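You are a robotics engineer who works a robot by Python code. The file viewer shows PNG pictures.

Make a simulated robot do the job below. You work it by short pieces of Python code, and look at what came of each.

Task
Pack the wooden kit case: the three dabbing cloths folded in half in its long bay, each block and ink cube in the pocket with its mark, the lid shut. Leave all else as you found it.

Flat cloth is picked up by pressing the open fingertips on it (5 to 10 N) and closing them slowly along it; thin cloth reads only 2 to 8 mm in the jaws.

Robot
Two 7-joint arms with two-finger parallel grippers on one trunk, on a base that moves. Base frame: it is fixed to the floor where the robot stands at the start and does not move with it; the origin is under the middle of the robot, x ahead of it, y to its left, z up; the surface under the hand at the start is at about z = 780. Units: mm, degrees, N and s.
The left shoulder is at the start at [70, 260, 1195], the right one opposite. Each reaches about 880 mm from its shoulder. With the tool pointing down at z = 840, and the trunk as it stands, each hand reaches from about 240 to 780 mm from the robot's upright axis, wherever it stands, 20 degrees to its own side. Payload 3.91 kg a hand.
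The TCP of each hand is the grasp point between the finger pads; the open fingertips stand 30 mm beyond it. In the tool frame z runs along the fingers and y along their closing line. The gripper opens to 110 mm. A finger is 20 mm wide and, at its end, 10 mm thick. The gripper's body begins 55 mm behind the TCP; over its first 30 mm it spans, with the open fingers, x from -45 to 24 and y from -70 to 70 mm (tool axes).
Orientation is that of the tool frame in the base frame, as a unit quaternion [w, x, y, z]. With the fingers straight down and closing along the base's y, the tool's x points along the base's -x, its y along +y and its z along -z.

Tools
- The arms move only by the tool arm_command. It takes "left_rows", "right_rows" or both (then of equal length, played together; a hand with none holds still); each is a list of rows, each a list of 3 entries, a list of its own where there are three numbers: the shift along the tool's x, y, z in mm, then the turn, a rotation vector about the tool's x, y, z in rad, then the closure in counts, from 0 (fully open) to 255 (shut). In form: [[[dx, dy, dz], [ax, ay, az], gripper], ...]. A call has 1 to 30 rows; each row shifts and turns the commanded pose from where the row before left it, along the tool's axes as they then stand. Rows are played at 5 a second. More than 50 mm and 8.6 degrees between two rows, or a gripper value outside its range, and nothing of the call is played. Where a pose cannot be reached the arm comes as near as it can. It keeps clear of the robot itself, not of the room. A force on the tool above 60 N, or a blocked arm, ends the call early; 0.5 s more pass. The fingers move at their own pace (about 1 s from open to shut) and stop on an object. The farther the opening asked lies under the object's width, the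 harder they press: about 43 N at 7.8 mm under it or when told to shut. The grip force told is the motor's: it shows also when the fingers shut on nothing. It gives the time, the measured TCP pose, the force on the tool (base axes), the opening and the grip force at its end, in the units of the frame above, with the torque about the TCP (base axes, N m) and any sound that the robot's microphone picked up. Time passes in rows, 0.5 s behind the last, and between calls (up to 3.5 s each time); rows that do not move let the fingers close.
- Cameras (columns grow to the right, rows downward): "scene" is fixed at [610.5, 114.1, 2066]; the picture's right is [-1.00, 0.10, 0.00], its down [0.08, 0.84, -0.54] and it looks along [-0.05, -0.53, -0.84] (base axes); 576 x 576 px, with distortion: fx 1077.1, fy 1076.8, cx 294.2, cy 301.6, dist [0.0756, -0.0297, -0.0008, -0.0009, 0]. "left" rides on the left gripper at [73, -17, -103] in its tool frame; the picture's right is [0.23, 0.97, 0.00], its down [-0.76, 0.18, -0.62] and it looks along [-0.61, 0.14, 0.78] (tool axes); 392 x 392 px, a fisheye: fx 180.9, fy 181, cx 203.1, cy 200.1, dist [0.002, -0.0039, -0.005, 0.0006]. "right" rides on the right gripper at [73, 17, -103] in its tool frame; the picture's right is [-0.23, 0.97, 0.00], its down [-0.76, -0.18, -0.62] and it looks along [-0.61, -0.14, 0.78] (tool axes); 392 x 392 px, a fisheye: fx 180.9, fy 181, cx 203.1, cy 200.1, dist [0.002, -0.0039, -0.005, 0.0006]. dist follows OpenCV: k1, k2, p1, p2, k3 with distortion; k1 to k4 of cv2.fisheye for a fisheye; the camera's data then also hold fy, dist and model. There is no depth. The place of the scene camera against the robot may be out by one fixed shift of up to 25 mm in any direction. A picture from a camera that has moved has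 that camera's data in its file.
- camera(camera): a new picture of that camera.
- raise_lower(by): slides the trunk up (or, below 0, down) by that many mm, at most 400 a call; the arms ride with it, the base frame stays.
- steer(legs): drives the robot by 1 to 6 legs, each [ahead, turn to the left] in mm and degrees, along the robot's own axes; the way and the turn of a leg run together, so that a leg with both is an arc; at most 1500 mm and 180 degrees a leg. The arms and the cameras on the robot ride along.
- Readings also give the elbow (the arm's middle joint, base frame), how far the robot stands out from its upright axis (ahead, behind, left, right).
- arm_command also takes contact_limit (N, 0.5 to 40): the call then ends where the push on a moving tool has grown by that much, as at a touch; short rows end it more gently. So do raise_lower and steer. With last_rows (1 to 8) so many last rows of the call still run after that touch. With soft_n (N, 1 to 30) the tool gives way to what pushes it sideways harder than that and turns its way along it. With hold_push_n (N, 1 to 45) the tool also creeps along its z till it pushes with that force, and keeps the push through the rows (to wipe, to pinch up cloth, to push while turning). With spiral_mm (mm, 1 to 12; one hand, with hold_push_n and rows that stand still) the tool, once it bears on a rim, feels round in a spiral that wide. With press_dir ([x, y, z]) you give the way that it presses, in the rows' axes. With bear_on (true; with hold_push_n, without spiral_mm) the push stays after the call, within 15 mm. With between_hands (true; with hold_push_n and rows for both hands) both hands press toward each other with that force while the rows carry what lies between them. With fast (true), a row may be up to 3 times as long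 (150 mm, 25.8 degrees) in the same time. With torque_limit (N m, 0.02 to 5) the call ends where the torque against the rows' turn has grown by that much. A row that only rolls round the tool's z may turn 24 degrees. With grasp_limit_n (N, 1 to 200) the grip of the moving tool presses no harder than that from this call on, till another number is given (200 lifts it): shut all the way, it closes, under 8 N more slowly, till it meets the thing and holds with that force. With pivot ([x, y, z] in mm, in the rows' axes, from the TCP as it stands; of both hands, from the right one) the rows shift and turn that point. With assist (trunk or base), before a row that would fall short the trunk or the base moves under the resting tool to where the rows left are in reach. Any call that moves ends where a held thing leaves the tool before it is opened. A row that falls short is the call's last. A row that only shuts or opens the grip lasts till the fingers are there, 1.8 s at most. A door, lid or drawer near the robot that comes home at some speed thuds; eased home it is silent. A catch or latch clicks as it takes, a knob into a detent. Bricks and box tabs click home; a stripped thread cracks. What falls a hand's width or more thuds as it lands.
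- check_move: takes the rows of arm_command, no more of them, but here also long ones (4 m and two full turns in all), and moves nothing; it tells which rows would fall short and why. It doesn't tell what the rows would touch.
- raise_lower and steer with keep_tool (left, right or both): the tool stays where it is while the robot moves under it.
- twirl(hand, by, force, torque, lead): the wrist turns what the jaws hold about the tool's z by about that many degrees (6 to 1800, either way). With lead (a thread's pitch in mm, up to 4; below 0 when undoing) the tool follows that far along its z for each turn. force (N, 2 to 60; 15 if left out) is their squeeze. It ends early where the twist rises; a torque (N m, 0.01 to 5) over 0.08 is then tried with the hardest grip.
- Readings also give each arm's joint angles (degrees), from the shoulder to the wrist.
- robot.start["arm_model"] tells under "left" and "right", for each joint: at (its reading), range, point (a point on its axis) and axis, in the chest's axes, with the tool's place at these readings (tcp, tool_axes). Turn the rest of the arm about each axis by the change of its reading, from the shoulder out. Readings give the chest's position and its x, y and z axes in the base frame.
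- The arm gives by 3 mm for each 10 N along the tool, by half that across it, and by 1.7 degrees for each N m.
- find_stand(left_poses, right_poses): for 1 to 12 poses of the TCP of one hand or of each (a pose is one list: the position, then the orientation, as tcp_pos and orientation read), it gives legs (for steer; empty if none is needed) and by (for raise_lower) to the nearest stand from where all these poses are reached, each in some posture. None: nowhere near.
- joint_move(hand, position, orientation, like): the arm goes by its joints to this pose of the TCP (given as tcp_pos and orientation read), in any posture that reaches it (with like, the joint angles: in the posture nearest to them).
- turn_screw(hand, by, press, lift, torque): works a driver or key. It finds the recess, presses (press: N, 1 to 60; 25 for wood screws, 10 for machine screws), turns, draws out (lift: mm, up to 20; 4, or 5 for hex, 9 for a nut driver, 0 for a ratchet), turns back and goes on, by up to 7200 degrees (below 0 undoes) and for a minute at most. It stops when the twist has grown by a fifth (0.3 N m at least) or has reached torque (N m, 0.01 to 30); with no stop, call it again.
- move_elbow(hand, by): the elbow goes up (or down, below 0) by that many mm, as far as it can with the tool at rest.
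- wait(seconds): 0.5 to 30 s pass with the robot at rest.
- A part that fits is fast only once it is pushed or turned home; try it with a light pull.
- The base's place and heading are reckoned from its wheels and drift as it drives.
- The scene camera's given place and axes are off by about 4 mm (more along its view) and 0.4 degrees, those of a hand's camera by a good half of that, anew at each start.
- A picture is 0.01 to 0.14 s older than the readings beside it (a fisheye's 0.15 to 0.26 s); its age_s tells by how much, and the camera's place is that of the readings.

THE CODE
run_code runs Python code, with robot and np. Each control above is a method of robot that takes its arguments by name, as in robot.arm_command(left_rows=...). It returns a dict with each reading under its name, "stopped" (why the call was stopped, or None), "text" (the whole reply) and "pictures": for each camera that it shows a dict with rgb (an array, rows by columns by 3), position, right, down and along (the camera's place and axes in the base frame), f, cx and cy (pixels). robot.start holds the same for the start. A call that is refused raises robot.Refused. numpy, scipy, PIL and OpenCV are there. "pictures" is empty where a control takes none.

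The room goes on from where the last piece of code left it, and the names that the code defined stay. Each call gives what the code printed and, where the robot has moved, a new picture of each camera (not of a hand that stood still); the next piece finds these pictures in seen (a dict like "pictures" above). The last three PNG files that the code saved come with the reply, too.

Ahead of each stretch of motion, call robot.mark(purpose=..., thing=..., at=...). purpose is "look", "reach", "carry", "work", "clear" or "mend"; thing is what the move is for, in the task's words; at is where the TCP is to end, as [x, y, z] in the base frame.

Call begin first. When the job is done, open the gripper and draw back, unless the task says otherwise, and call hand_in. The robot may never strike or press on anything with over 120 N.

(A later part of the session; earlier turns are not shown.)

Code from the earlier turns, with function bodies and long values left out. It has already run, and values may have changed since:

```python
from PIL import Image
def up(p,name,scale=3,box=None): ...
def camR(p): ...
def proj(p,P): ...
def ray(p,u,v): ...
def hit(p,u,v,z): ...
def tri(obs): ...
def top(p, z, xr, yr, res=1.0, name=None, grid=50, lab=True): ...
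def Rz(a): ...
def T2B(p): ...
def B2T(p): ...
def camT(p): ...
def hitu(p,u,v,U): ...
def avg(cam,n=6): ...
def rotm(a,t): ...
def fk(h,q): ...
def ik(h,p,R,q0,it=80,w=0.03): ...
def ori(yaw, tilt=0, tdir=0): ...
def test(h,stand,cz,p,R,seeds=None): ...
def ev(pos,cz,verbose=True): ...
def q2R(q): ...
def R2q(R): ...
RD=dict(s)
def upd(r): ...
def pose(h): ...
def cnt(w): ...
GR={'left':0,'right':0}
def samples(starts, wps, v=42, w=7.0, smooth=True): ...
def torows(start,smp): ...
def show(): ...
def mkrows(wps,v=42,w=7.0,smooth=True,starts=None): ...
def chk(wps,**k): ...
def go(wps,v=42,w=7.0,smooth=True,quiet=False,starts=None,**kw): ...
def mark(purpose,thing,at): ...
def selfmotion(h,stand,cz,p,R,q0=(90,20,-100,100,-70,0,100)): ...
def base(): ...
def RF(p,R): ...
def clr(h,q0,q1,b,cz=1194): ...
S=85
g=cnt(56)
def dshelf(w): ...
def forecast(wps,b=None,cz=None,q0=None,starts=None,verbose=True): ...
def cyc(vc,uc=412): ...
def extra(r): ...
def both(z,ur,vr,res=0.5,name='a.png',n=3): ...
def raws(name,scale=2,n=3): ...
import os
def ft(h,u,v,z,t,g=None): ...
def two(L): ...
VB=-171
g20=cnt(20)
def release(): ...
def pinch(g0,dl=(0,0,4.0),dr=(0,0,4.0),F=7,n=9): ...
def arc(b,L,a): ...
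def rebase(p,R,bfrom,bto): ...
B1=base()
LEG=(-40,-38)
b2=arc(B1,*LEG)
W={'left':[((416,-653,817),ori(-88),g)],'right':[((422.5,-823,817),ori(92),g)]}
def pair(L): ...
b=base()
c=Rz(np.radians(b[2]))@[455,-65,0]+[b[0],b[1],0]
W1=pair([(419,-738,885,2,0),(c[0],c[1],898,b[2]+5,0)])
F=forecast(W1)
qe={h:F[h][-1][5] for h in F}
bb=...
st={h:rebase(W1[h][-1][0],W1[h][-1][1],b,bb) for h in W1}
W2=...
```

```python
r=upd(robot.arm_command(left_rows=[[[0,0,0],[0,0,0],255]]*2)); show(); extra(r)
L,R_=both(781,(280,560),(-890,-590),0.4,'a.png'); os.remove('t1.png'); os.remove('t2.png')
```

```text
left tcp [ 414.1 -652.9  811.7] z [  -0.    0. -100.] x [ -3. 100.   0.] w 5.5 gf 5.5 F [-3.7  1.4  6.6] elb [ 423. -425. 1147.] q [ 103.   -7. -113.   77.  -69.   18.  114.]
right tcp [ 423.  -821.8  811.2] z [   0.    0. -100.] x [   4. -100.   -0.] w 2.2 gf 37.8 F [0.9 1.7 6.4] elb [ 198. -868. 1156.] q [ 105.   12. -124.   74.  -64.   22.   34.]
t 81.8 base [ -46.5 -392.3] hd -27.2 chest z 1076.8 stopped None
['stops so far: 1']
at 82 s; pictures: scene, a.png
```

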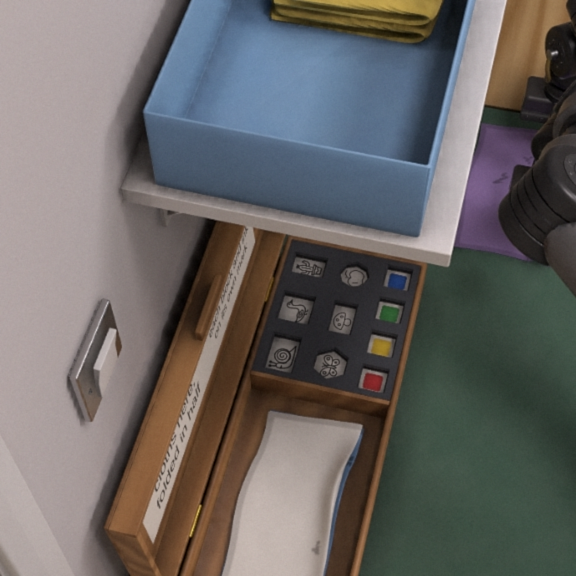

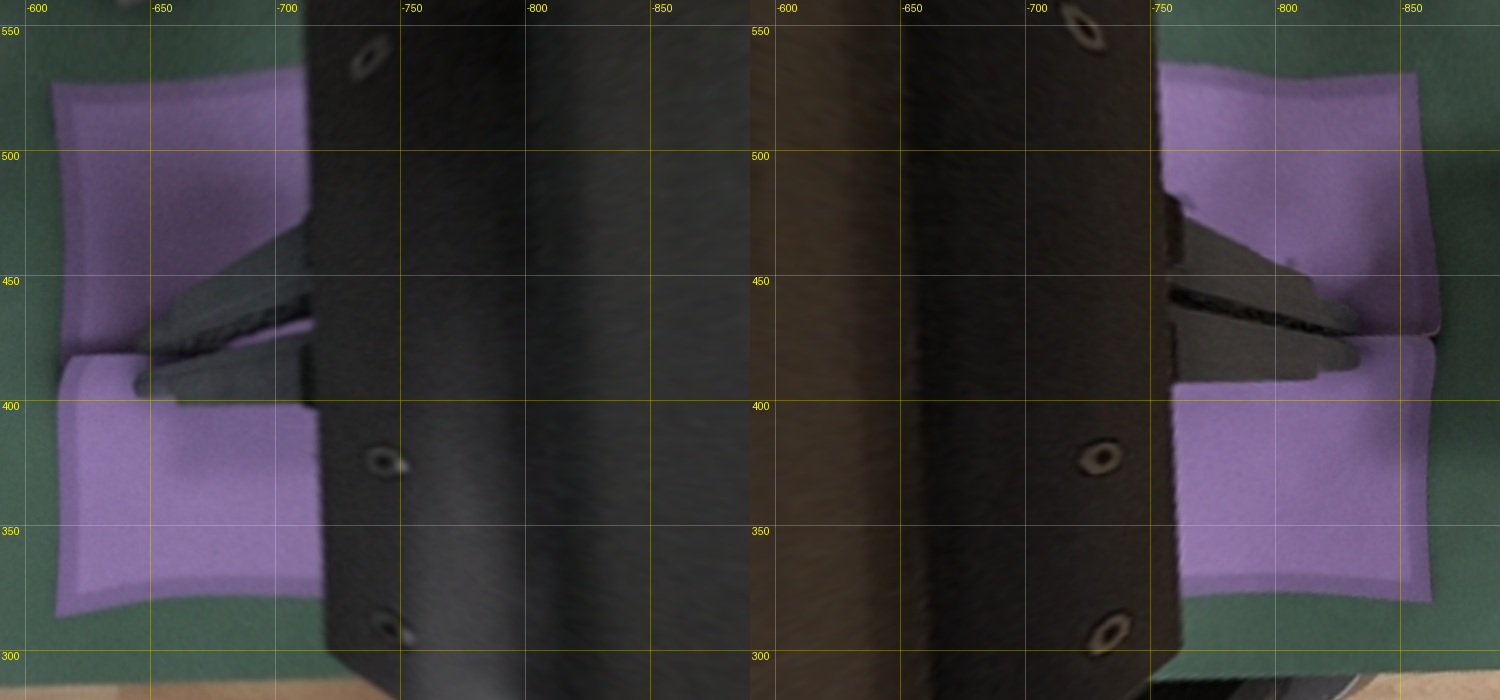

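```python
mark('mend','purple dabbing cloth',(420,-653,811))
r=upd(robot.arm_command(left_rows=[[[0,0,-5],[0,0,0],255],[[0,4,0],[0,0,0],cnt(20)],[[0,0,2],[0,0,0],cnt(20)]])); show()
z0=[[0,0,0],[0,0,0]]
r=upd(robot.arm_command(left_rows=[z0+[cnt(20)]]*3+[z0+[cnt(14)],z0+[255],z0+[255]],hold_push_n=7)); show(); extra(r)
L,R_=both(781,(280,560),(-890,-590),0.4,'a.png'); os.remove('t1.png'); os.remove('t2.png')
```

```text
left tcp [ 419.3 -652.3  811.8] z [  -0.    0. -100.] x [ -3. 100.   0.] w 19.4 gf 0.0 F [-1.  -1.   3.5] elb [ 425. -423. 1147.] q [ 103.   -7. -113.   76.  -69.   18.  113.]
right tcp [ 423.  -821.9  811.2] z [   0.    0. -100.] x [   4. -100.   -0.] w 2.2 gf 37.7 F [0.4 2.1 6.5] elb [ 198. -868. 1156.] q [ 105.   12. -124.   74.  -64.   22.   34.]
t 83.5 base [ -46.5 -392.3] hd -27.2 chest z 1076.8 stopped None
left tcp [ 418.  -652.3  811.7] z [   0.   -1. -100.] x [ -3. 100.  -1.] w 4.3 gf 6.3 F [-3.1 -1.5  6.6] elb [ 426. -422. 1146.] q [ 102.   -7. -113.   77.  -68.   18.  114.]
right tcp [ 422.9 -822.   811.2] z [   0.    0. -100.] x [   4. -100.   -0.] w 2.2 gf 37.8 F [0.6 2.1 6.7] elb [ 198. -868. 1156.] q [ 105.   12. -124.   74.  -64.   22.   34.]
t 89.9 base [ -46.5 -392.3] hd -27.2 chest z 1076.8 stopped None
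['stops so far: 1']
at 90 s; pictures: scene, left, a.png
```

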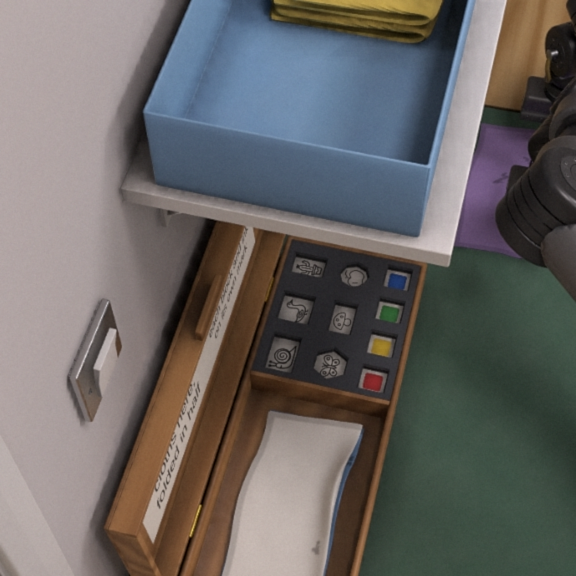

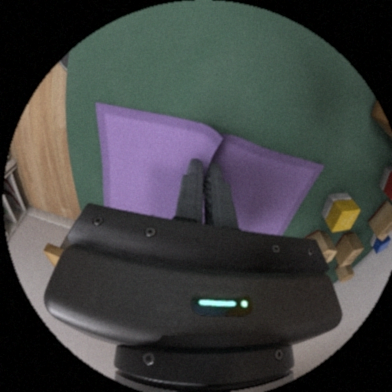

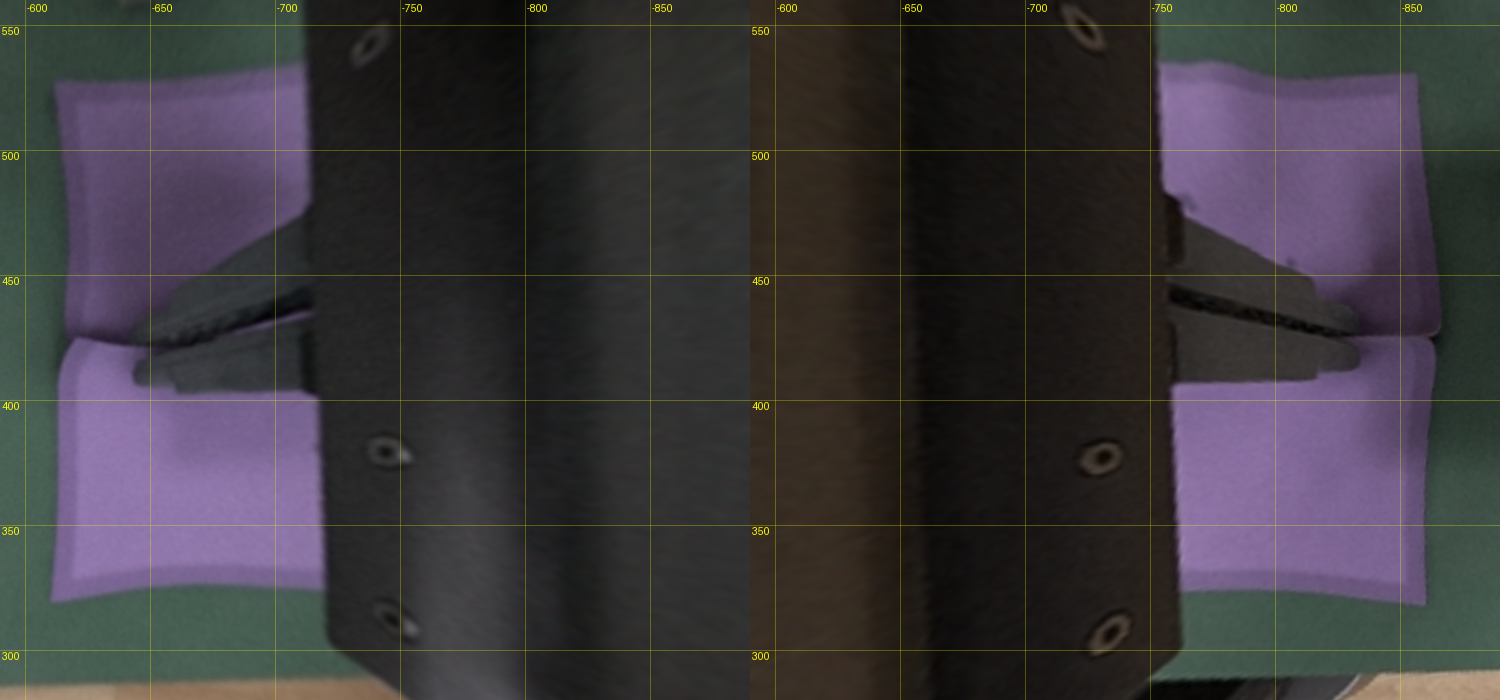

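```python
GR['left']=255
mark('work','purple dabbing cloth',(420,-738,838))
r=go({'left':[((418,-652.5,838),ori(-88),255)],'right':[((422.5,-822.5,838),ori(92),255)]},v=6)
raws('b.png')
```

```text
left tcp [ 420.9 -653.   834.1] z [  -0.    1. -100.] x [ -3. 100.   1.] w 2.2 gf 42.9 F [ 0.1  0.  -0.2] elb [ 423. -421. 1161.] q [ 105.   -7. -112.   76.  -70.   20.  113.]
right tcp [ 422.5 -823.6  833.9] z [  -0.    0. -100.] x [   3. -100.   -0.] w 2.2 gf 36.9 F [-0.2  0.2 -0.1] elb [ 194. -867. 1170.] q [ 107.   12. -123.   75.  -66.   24.   34.]
t 91.9 base [ -46.5 -392.3] hd -27.2 chest z 1076.7 stopped None
["left joints allow a turn about the tool's z of: [310.0, -60.0]", "right joints allow a turn about the tool's z of: [140.0, -220.0]", 'stops so far: 1']
at 92 s; pictures: scene, right, left, b.png
```

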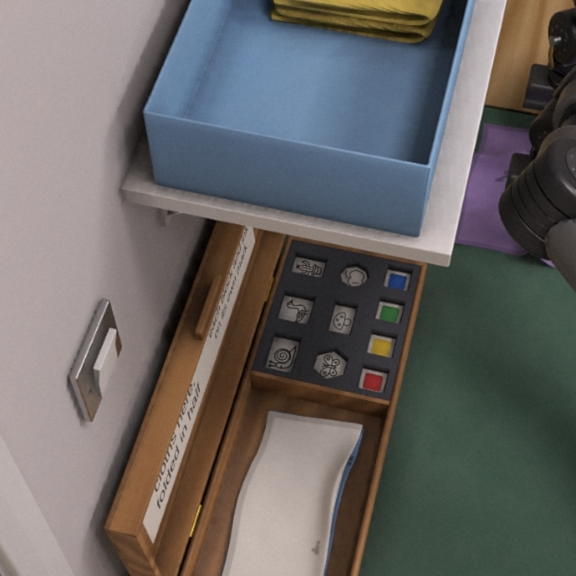

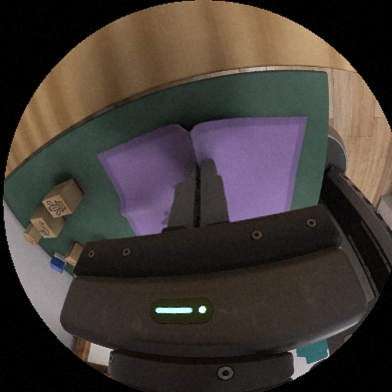

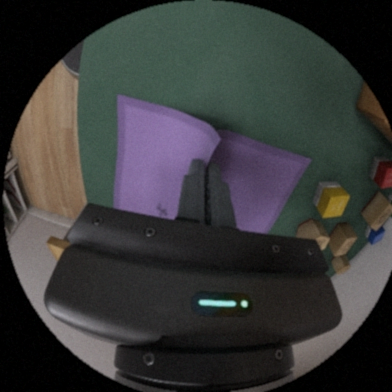

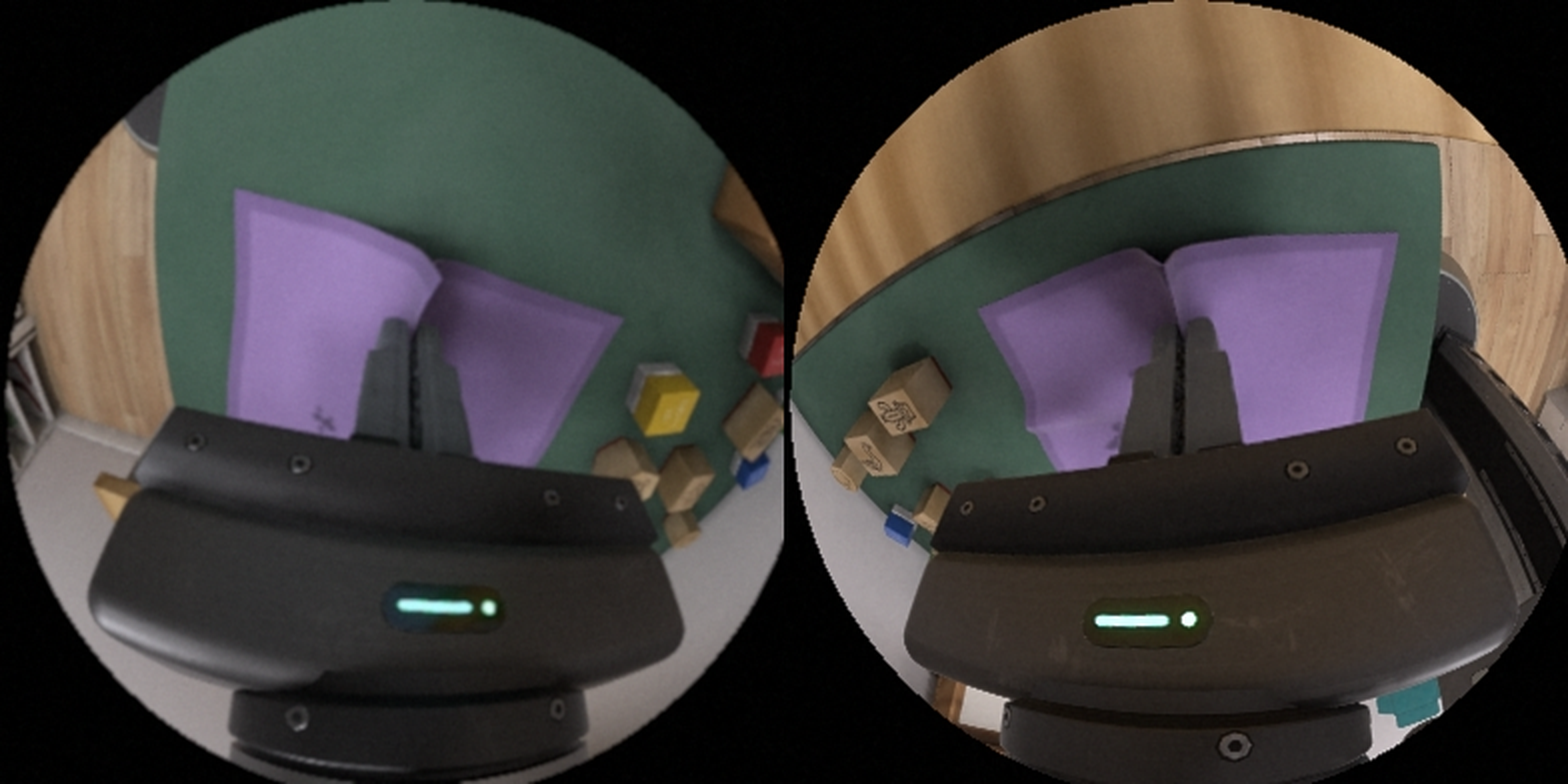

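```python
mark('carry','purple dabbing cloth',(450,-330,930))
W1=pair([(421,-738,888,1,0),(c[0],c[1],899,b[2]+5,0)]); F=forecast(W1)
r=go(W1,v=[22,28],w=6)
ok=all(dshelf(rebase(B2T(RD[h+'_elbow']),np.eye(3),base(),arc(base(),16*f,40*f))[0])>80 for h in ('left','right') for f in np.linspace(0,1,9)); print(ok)
if ok and not r['stopped']:
    r=upd(robot.steer(legs=[[16,40]])); show(); extra(r)
L,R_=raws('b.png')
top(L,829,(450,820),(-450,20),0.55,'a.png'); top(R_,829,(450,820),(-700,-250),0.55,'c.png')
```

```text
left shelf 97 elbow [ 437. -354. 1241.] tcp [ 361. -579.  929.] | margin 10 err 0 end q [ 117.    4. -102.  105.  -73.   23.  107.] end elbow [ 437. -354. 1241.]
right shelf 175 elbow [ 180. -867. 1216.] tcp [ 415. -818.  905.] | margin 9 err 0 end q [ 117.   23. -105.  116.  -75.   21.   87.] end elbow [ 132. -908. 1236.]
left tcp [ 359.5 -579.4  928.9] z [   0.    0. -100.] x [38. 93.  0.] w 2.2 gf 42.9 F [0.2 0.3 0. ] elb [ 428. -354. 1253.] q [ 119.    3. -105.  105.  -69.   24.  108.]
right tcp [ 296.3 -735.9  928.6] z [  -0.   -1. -100.] x [-38. -93.   1.] w 2.2 gf 37.6 F [-0.1  0.2 -0.2] elb [ 128. -899. 1248.] q [ 120.   22. -109.  115.  -72.   22.   87.]
t 94.7 base [ -46.5 -392.3] hd -27.2 chest z 1077.3 stopped None
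["left joints allow a turn about the tool's z of: [290.0, -60.0]", "right joints allow a turn about the tool's z of: [80.0, -260.0]", 'stops so far: 1']
True
left tcp [ 404.4 -283.3  929. ] z [   0.    0. -100.] x [-29.  96.   0.] w 2.2 gf 42.6 F [-0.1  0.2 -0.1] elb [ 316.  -64. 1252.] q [ 119.    3. -105.  105.  -69.   24.  108.]
right tcp [ 453.4 -445.8  928.2] z [   0.   -1. -100.] x [ 29. -96.   1.] w 2.2 gf 37.8 F [-0.4  0.1 -0.1] elb [ 425. -679. 1247.] q [ 120.   22. -109.  115.  -72.   22.   87.]
t 97.4 base [ -30.2 -388.9] hd 11.7 chest z 1077.3 stopped None
['stops so far: 1']
at 98 s; pictures: scene, right, left, b.png, a.png, c.png
```

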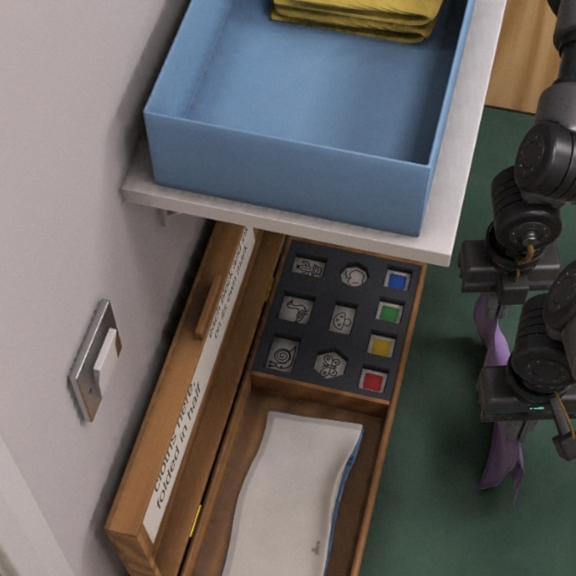

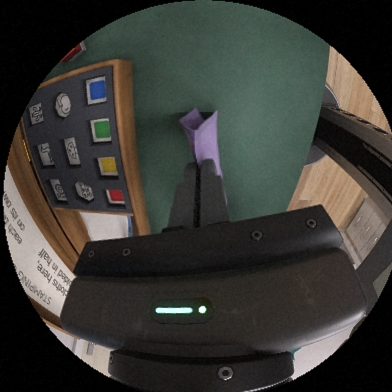

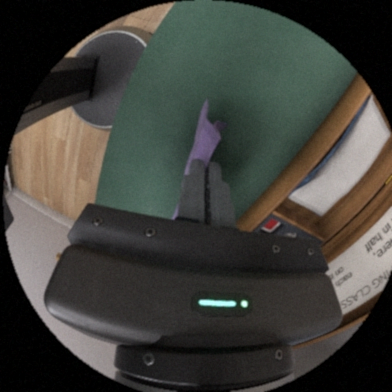

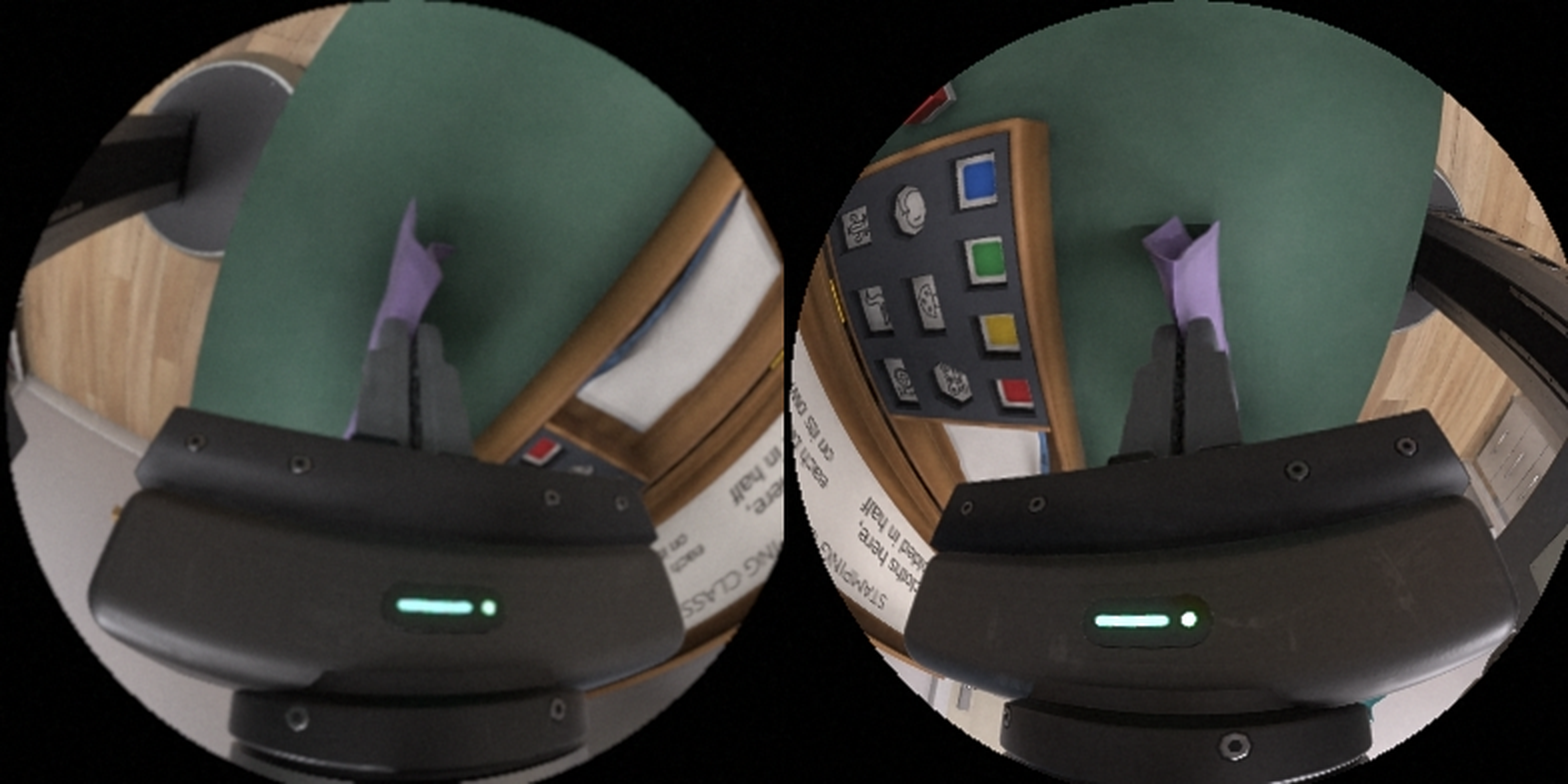

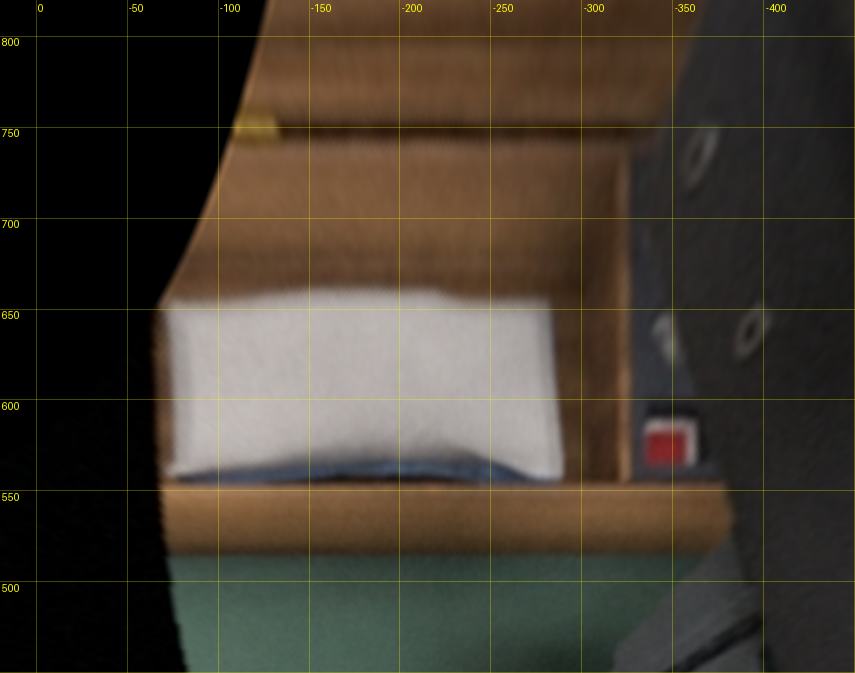

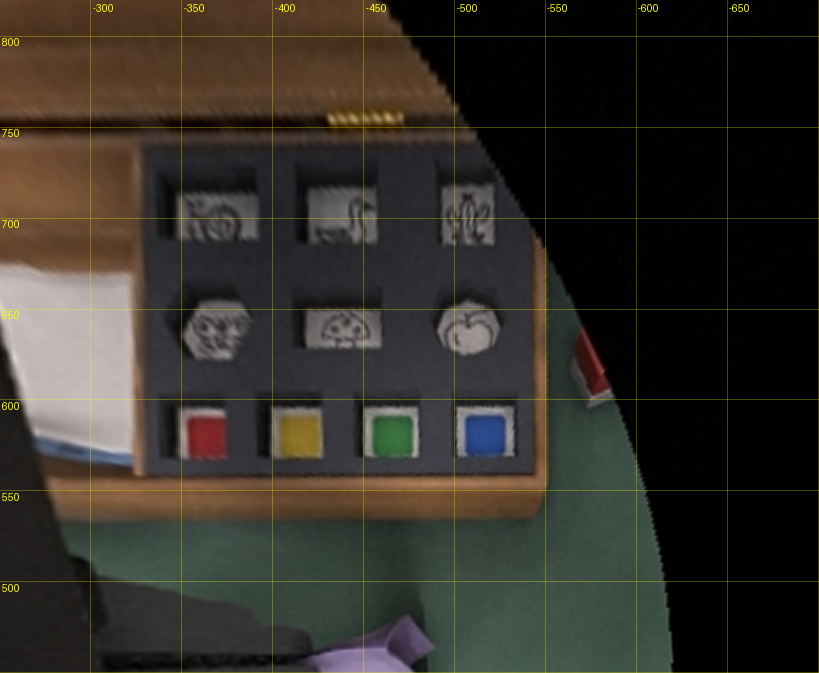

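```python
VB=-171
W2=pair([(440,-220,912,4,8),(495,-178,940,0,20),(590,VB,946,0,31),(660,VB,940,0,32),(712,VB,920,0,31)])
F=forecast(W2); print(chk(W2))
mark('carry','purple dabbing cloth',(660,VB,830))
if min(x[0] for x in F['right'])>80:
    r=go(W2,v=[30,28,28,24,20],w=6)
raws('b.png')
```

```text
left shelf 157 elbow [ 311.   21. 1214.] tcp [659. -86. 958.] | margin 15 err 0 end q [ 110.    9. -121.   56.  -52.   12.   43.] end elbow [ 332.  -16. 1192.]
right shelf 101 elbow [ 399. -458. 1218.] tcp [ 659. -256.  958.] | margin 7 err 0 end q [ 110.  -16. -130.   42.  -63.   17.   75.] end elbow [ 399. -434. 1184.]
every row is in reach
left tcp [696.4 -86.3 946.6] z [ 52.   0. -86.] x [  0. 100.   1.] w 2.2 gf 43.2 F [ 0.1  0.3 -0.2] elb [ 331.  -18. 1190.] q [ 110.    9. -120.   55.  -53.   12.   42.]
right tcp [ 696.6 -256.8  945.5] z [ 52.   0. -86.] x [   0. -100.   -0.] w 2.2 gf 37.4 F [-0.1  0.1 -0.1] elb [ 397. -434. 1177.] q [ 109.  -17. -127.   39.  -64.   15.   72.]
t 103.1 base [ -30.2 -388.9] hd 11.7 chest z 1077.3 stopped None
["left joints allow a turn about the tool's z of: [230.0, -350.0]", "right joints allow a turn about the tool's z of: [130.0, -260.0]", 'stops so far: 1']
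at 104 s; pictures: scene, right, left, b.png
```

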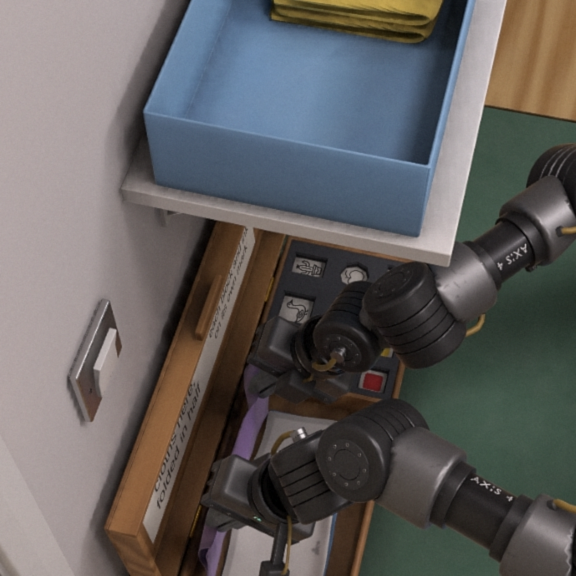

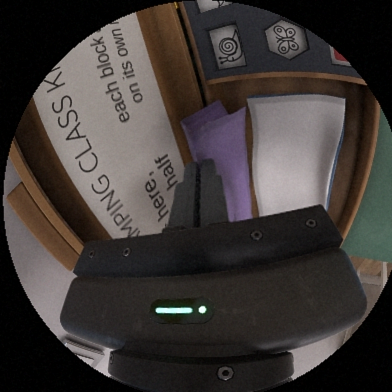

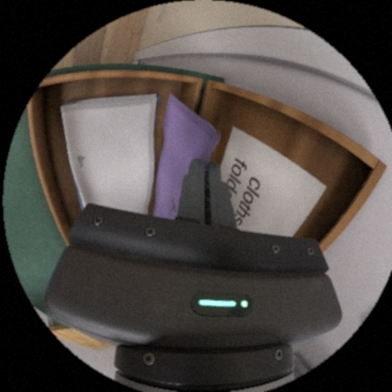

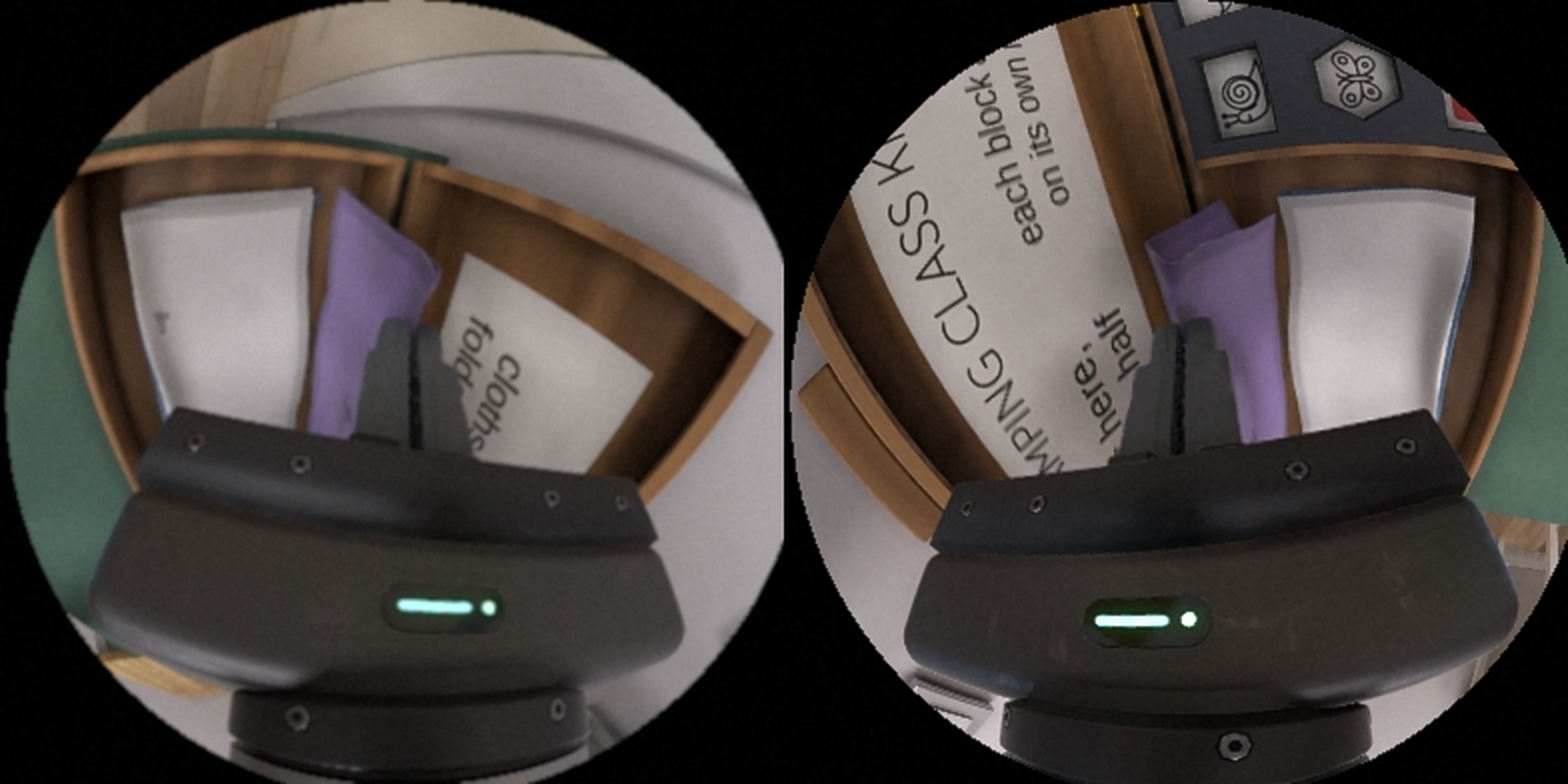

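```python
W=two([(706,VB,899,29),(599,VB,804,20)])
mark('carry','purple dabbing cloth',(590,VB,832))
r=go(W,v=14,w=5)
raws('b.png')
both(798,(520,820),(-420,20),0.55,'a.png'); os.remove('t1.png'); os.remove('t2.png')
```

```text
left tcp [588.1 -86.5 833.1] z [ 34.  -1. -94.] x [ -0. 100.  -1.] w 2.2 gf 43.4 F [0.3 0.3 0. ] elb [ 315.   44. 1157.] q [ 105.   19. -119.   81.  -56.    2.   53.]
right tcp [ 587.6 -255.1  833.1] z [ 34.   0. -94.] x [  -0. -100.   -0.] w 2.2 gf 37.1 F [ 0.2 -0.2  0. ] elb [ 425. -470. 1147.] q [ 103.  -10. -116.   66.  -69.    3.   88.]
t 107.4 base [ -30.2 -388.9] hd 11.7 chest z 1076.7 stopped None
["left joints allow a turn about the tool's z of: [240.0, -130.0]", "right joints allow a turn about the tool's z of: [90.0, -280.0]", 'stops so far: 1']
at 107 s; pictures: scene, right, left, b.png, a.png
```

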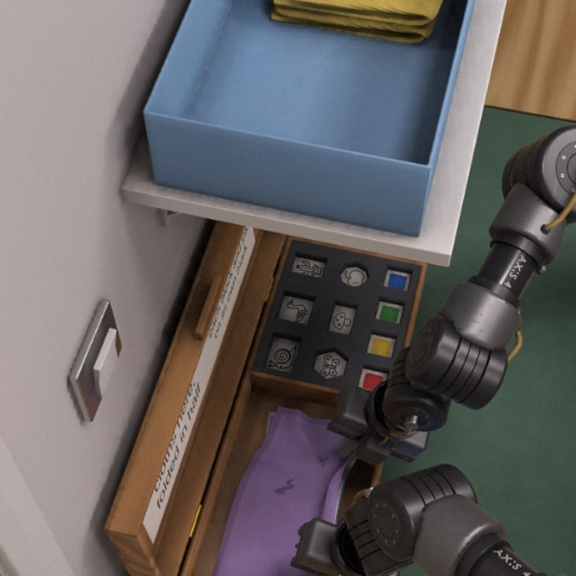

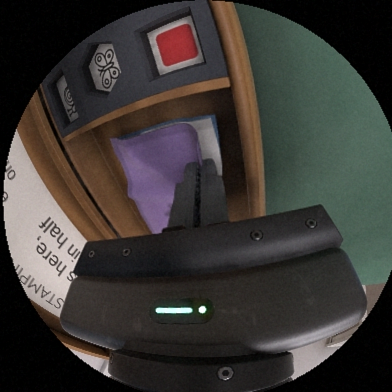

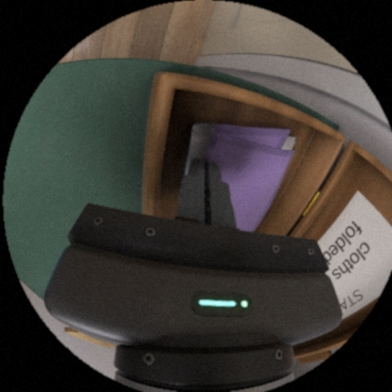

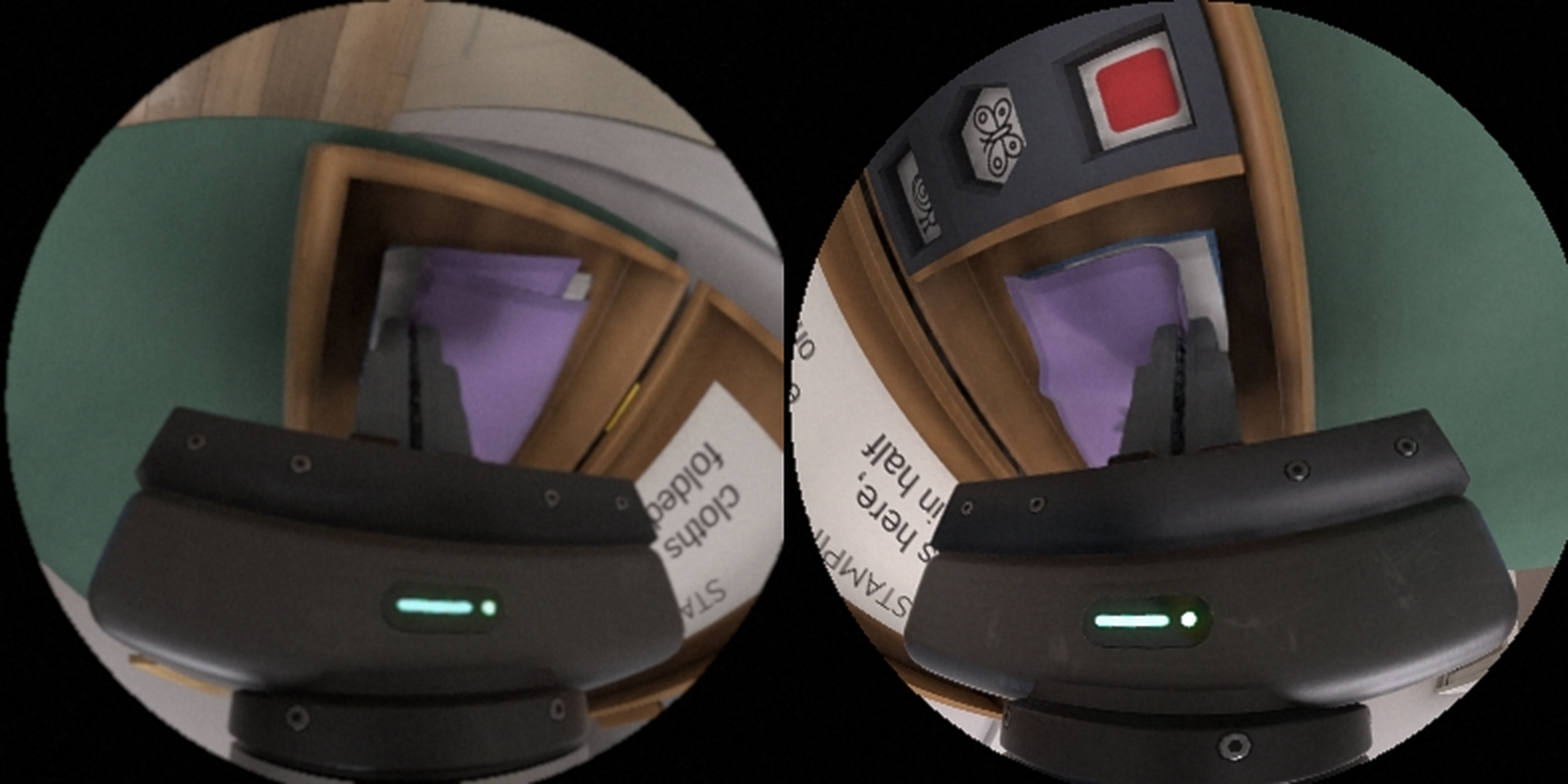

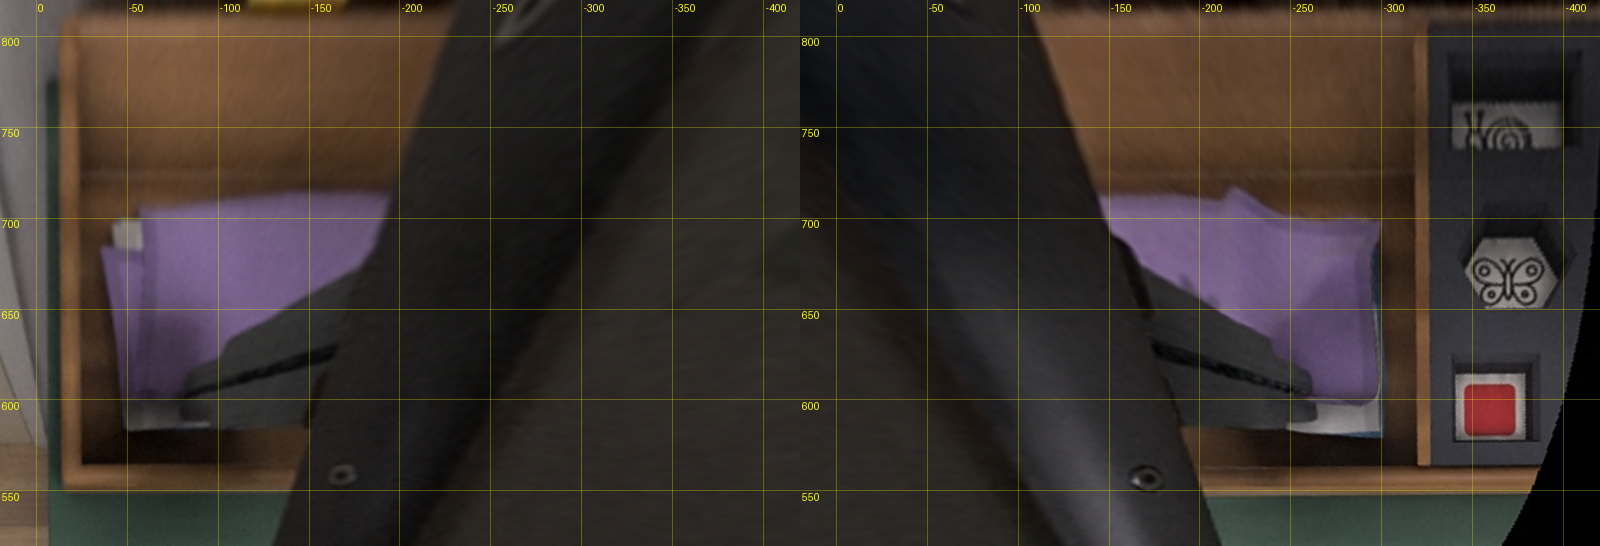

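```python
mark('clear','purple dabbing cloth',(590,VB,875))
r=release()
W=two([(592,VB,826,16,g20),(600,VB,850,8,g20)])
r=go(W,v=[16,22])
L,R_=raws('b.png',n=5)
both(798,(540,780),(-340,0),0.45,'a.png',n=5); os.remove('t1.png'); os.remove('t2.png')
```

```text
left tcp [595.6 -86.2 880.4] z [ 14.   0. -99.] x [  0. 100.   0.] w 20.2 gf 0.1 F [-0.1  0.2 -0.1] elb [ 330.  -10. 1185.] q [ 109.   10. -123.   64.  -65.   24.   44.]
right tcp [ 596.7 -256.5  879.8] z [ 14.  -1. -99.] x [  -0. -100.    1.] w 20.2 gf 0.0 F [-0.4 -0.3  0. ] elb [ 408. -444. 1163.] q [ 106.  -14. -120.   47.  -73.   27.   74.]
t 109.7 base [ -30.2 -388.9] hd 11.7 chest z 1077.6 stopped None
["left joints allow a turn about the tool's z of: [230.0, -140.0]", "right joints allow a turn about the tool's z of: [100.0, -270.0]", 'stops so far: 1']
at 110 s; pictures: scene, right, left, b.png, a.png
```

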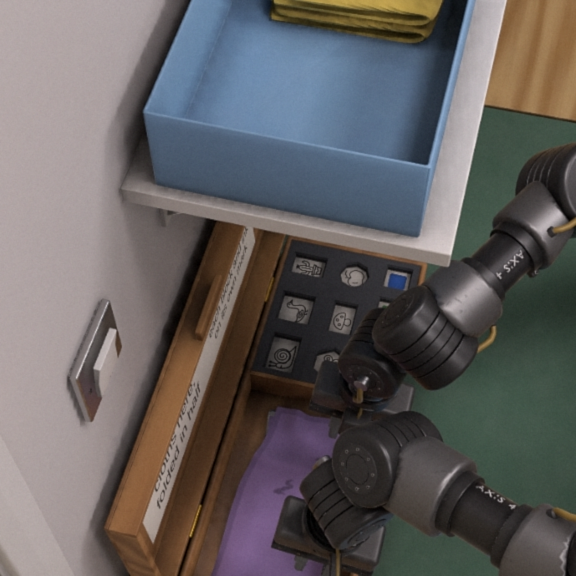

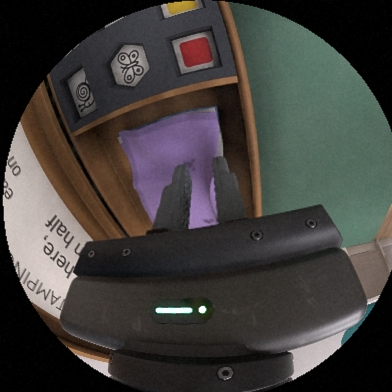

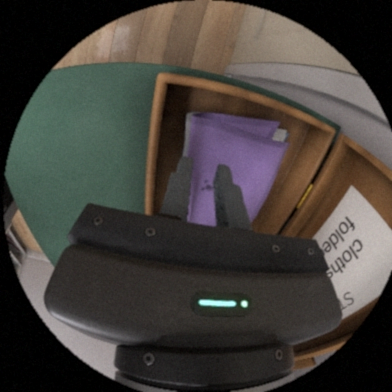

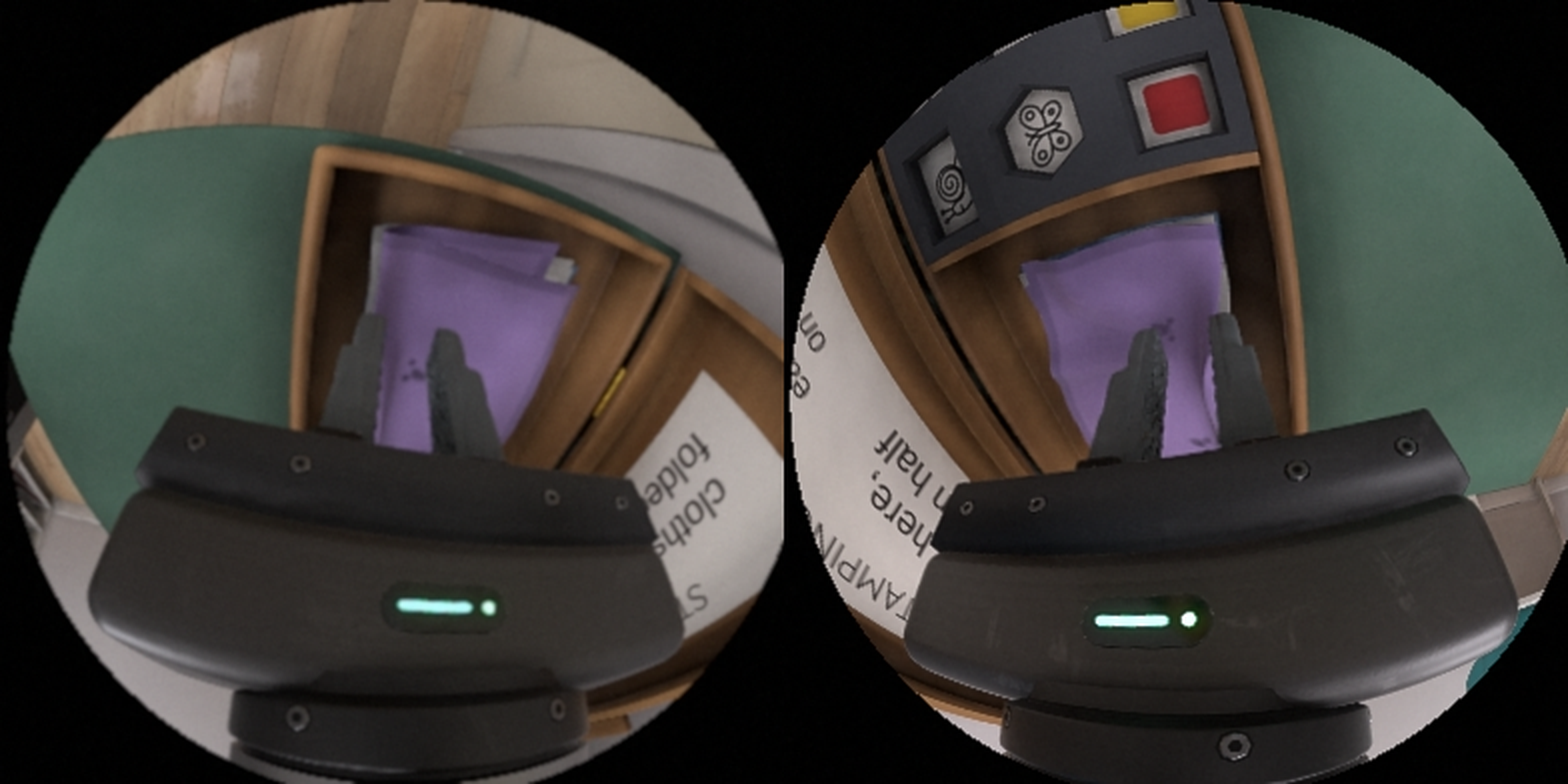

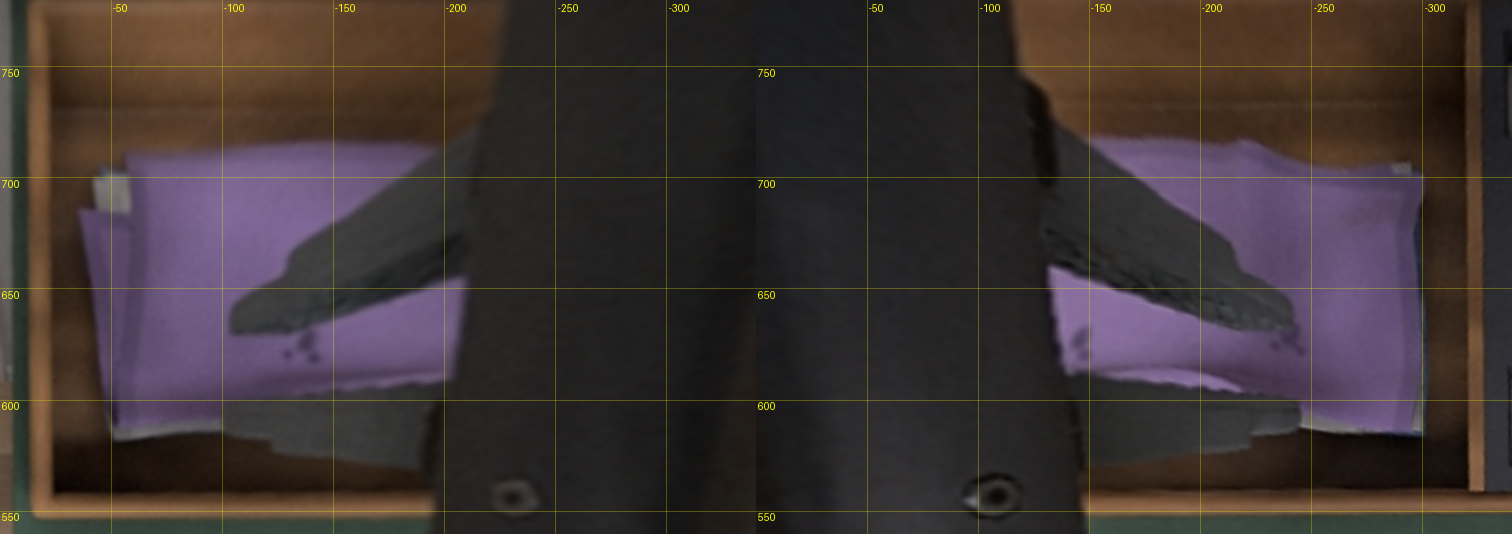

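```python
L=camT(avg('left',16)); R_=camT(avg('right',8))
def enh(a,g=0.6):
    a=np.asarray(a,float)/255; a=(a-a.min())/(np.percentile(a,99.5)-a.min()); return (np.clip(a,0,1)**g*255).astype(np.uint8)
up(enh(L['rgb'][95:200,170:310],0.8),'a.png',9)
up(enh(R_['rgb'][95:235,105:245],0.8),'b.png',8)
t=top(L,796,(570,730),(-130,-20),0.16); Image.fromarray(enh(t,0.9)).save('c.png')
```

```text
at 110 s; pictures: a.png, b.png, c.png
```

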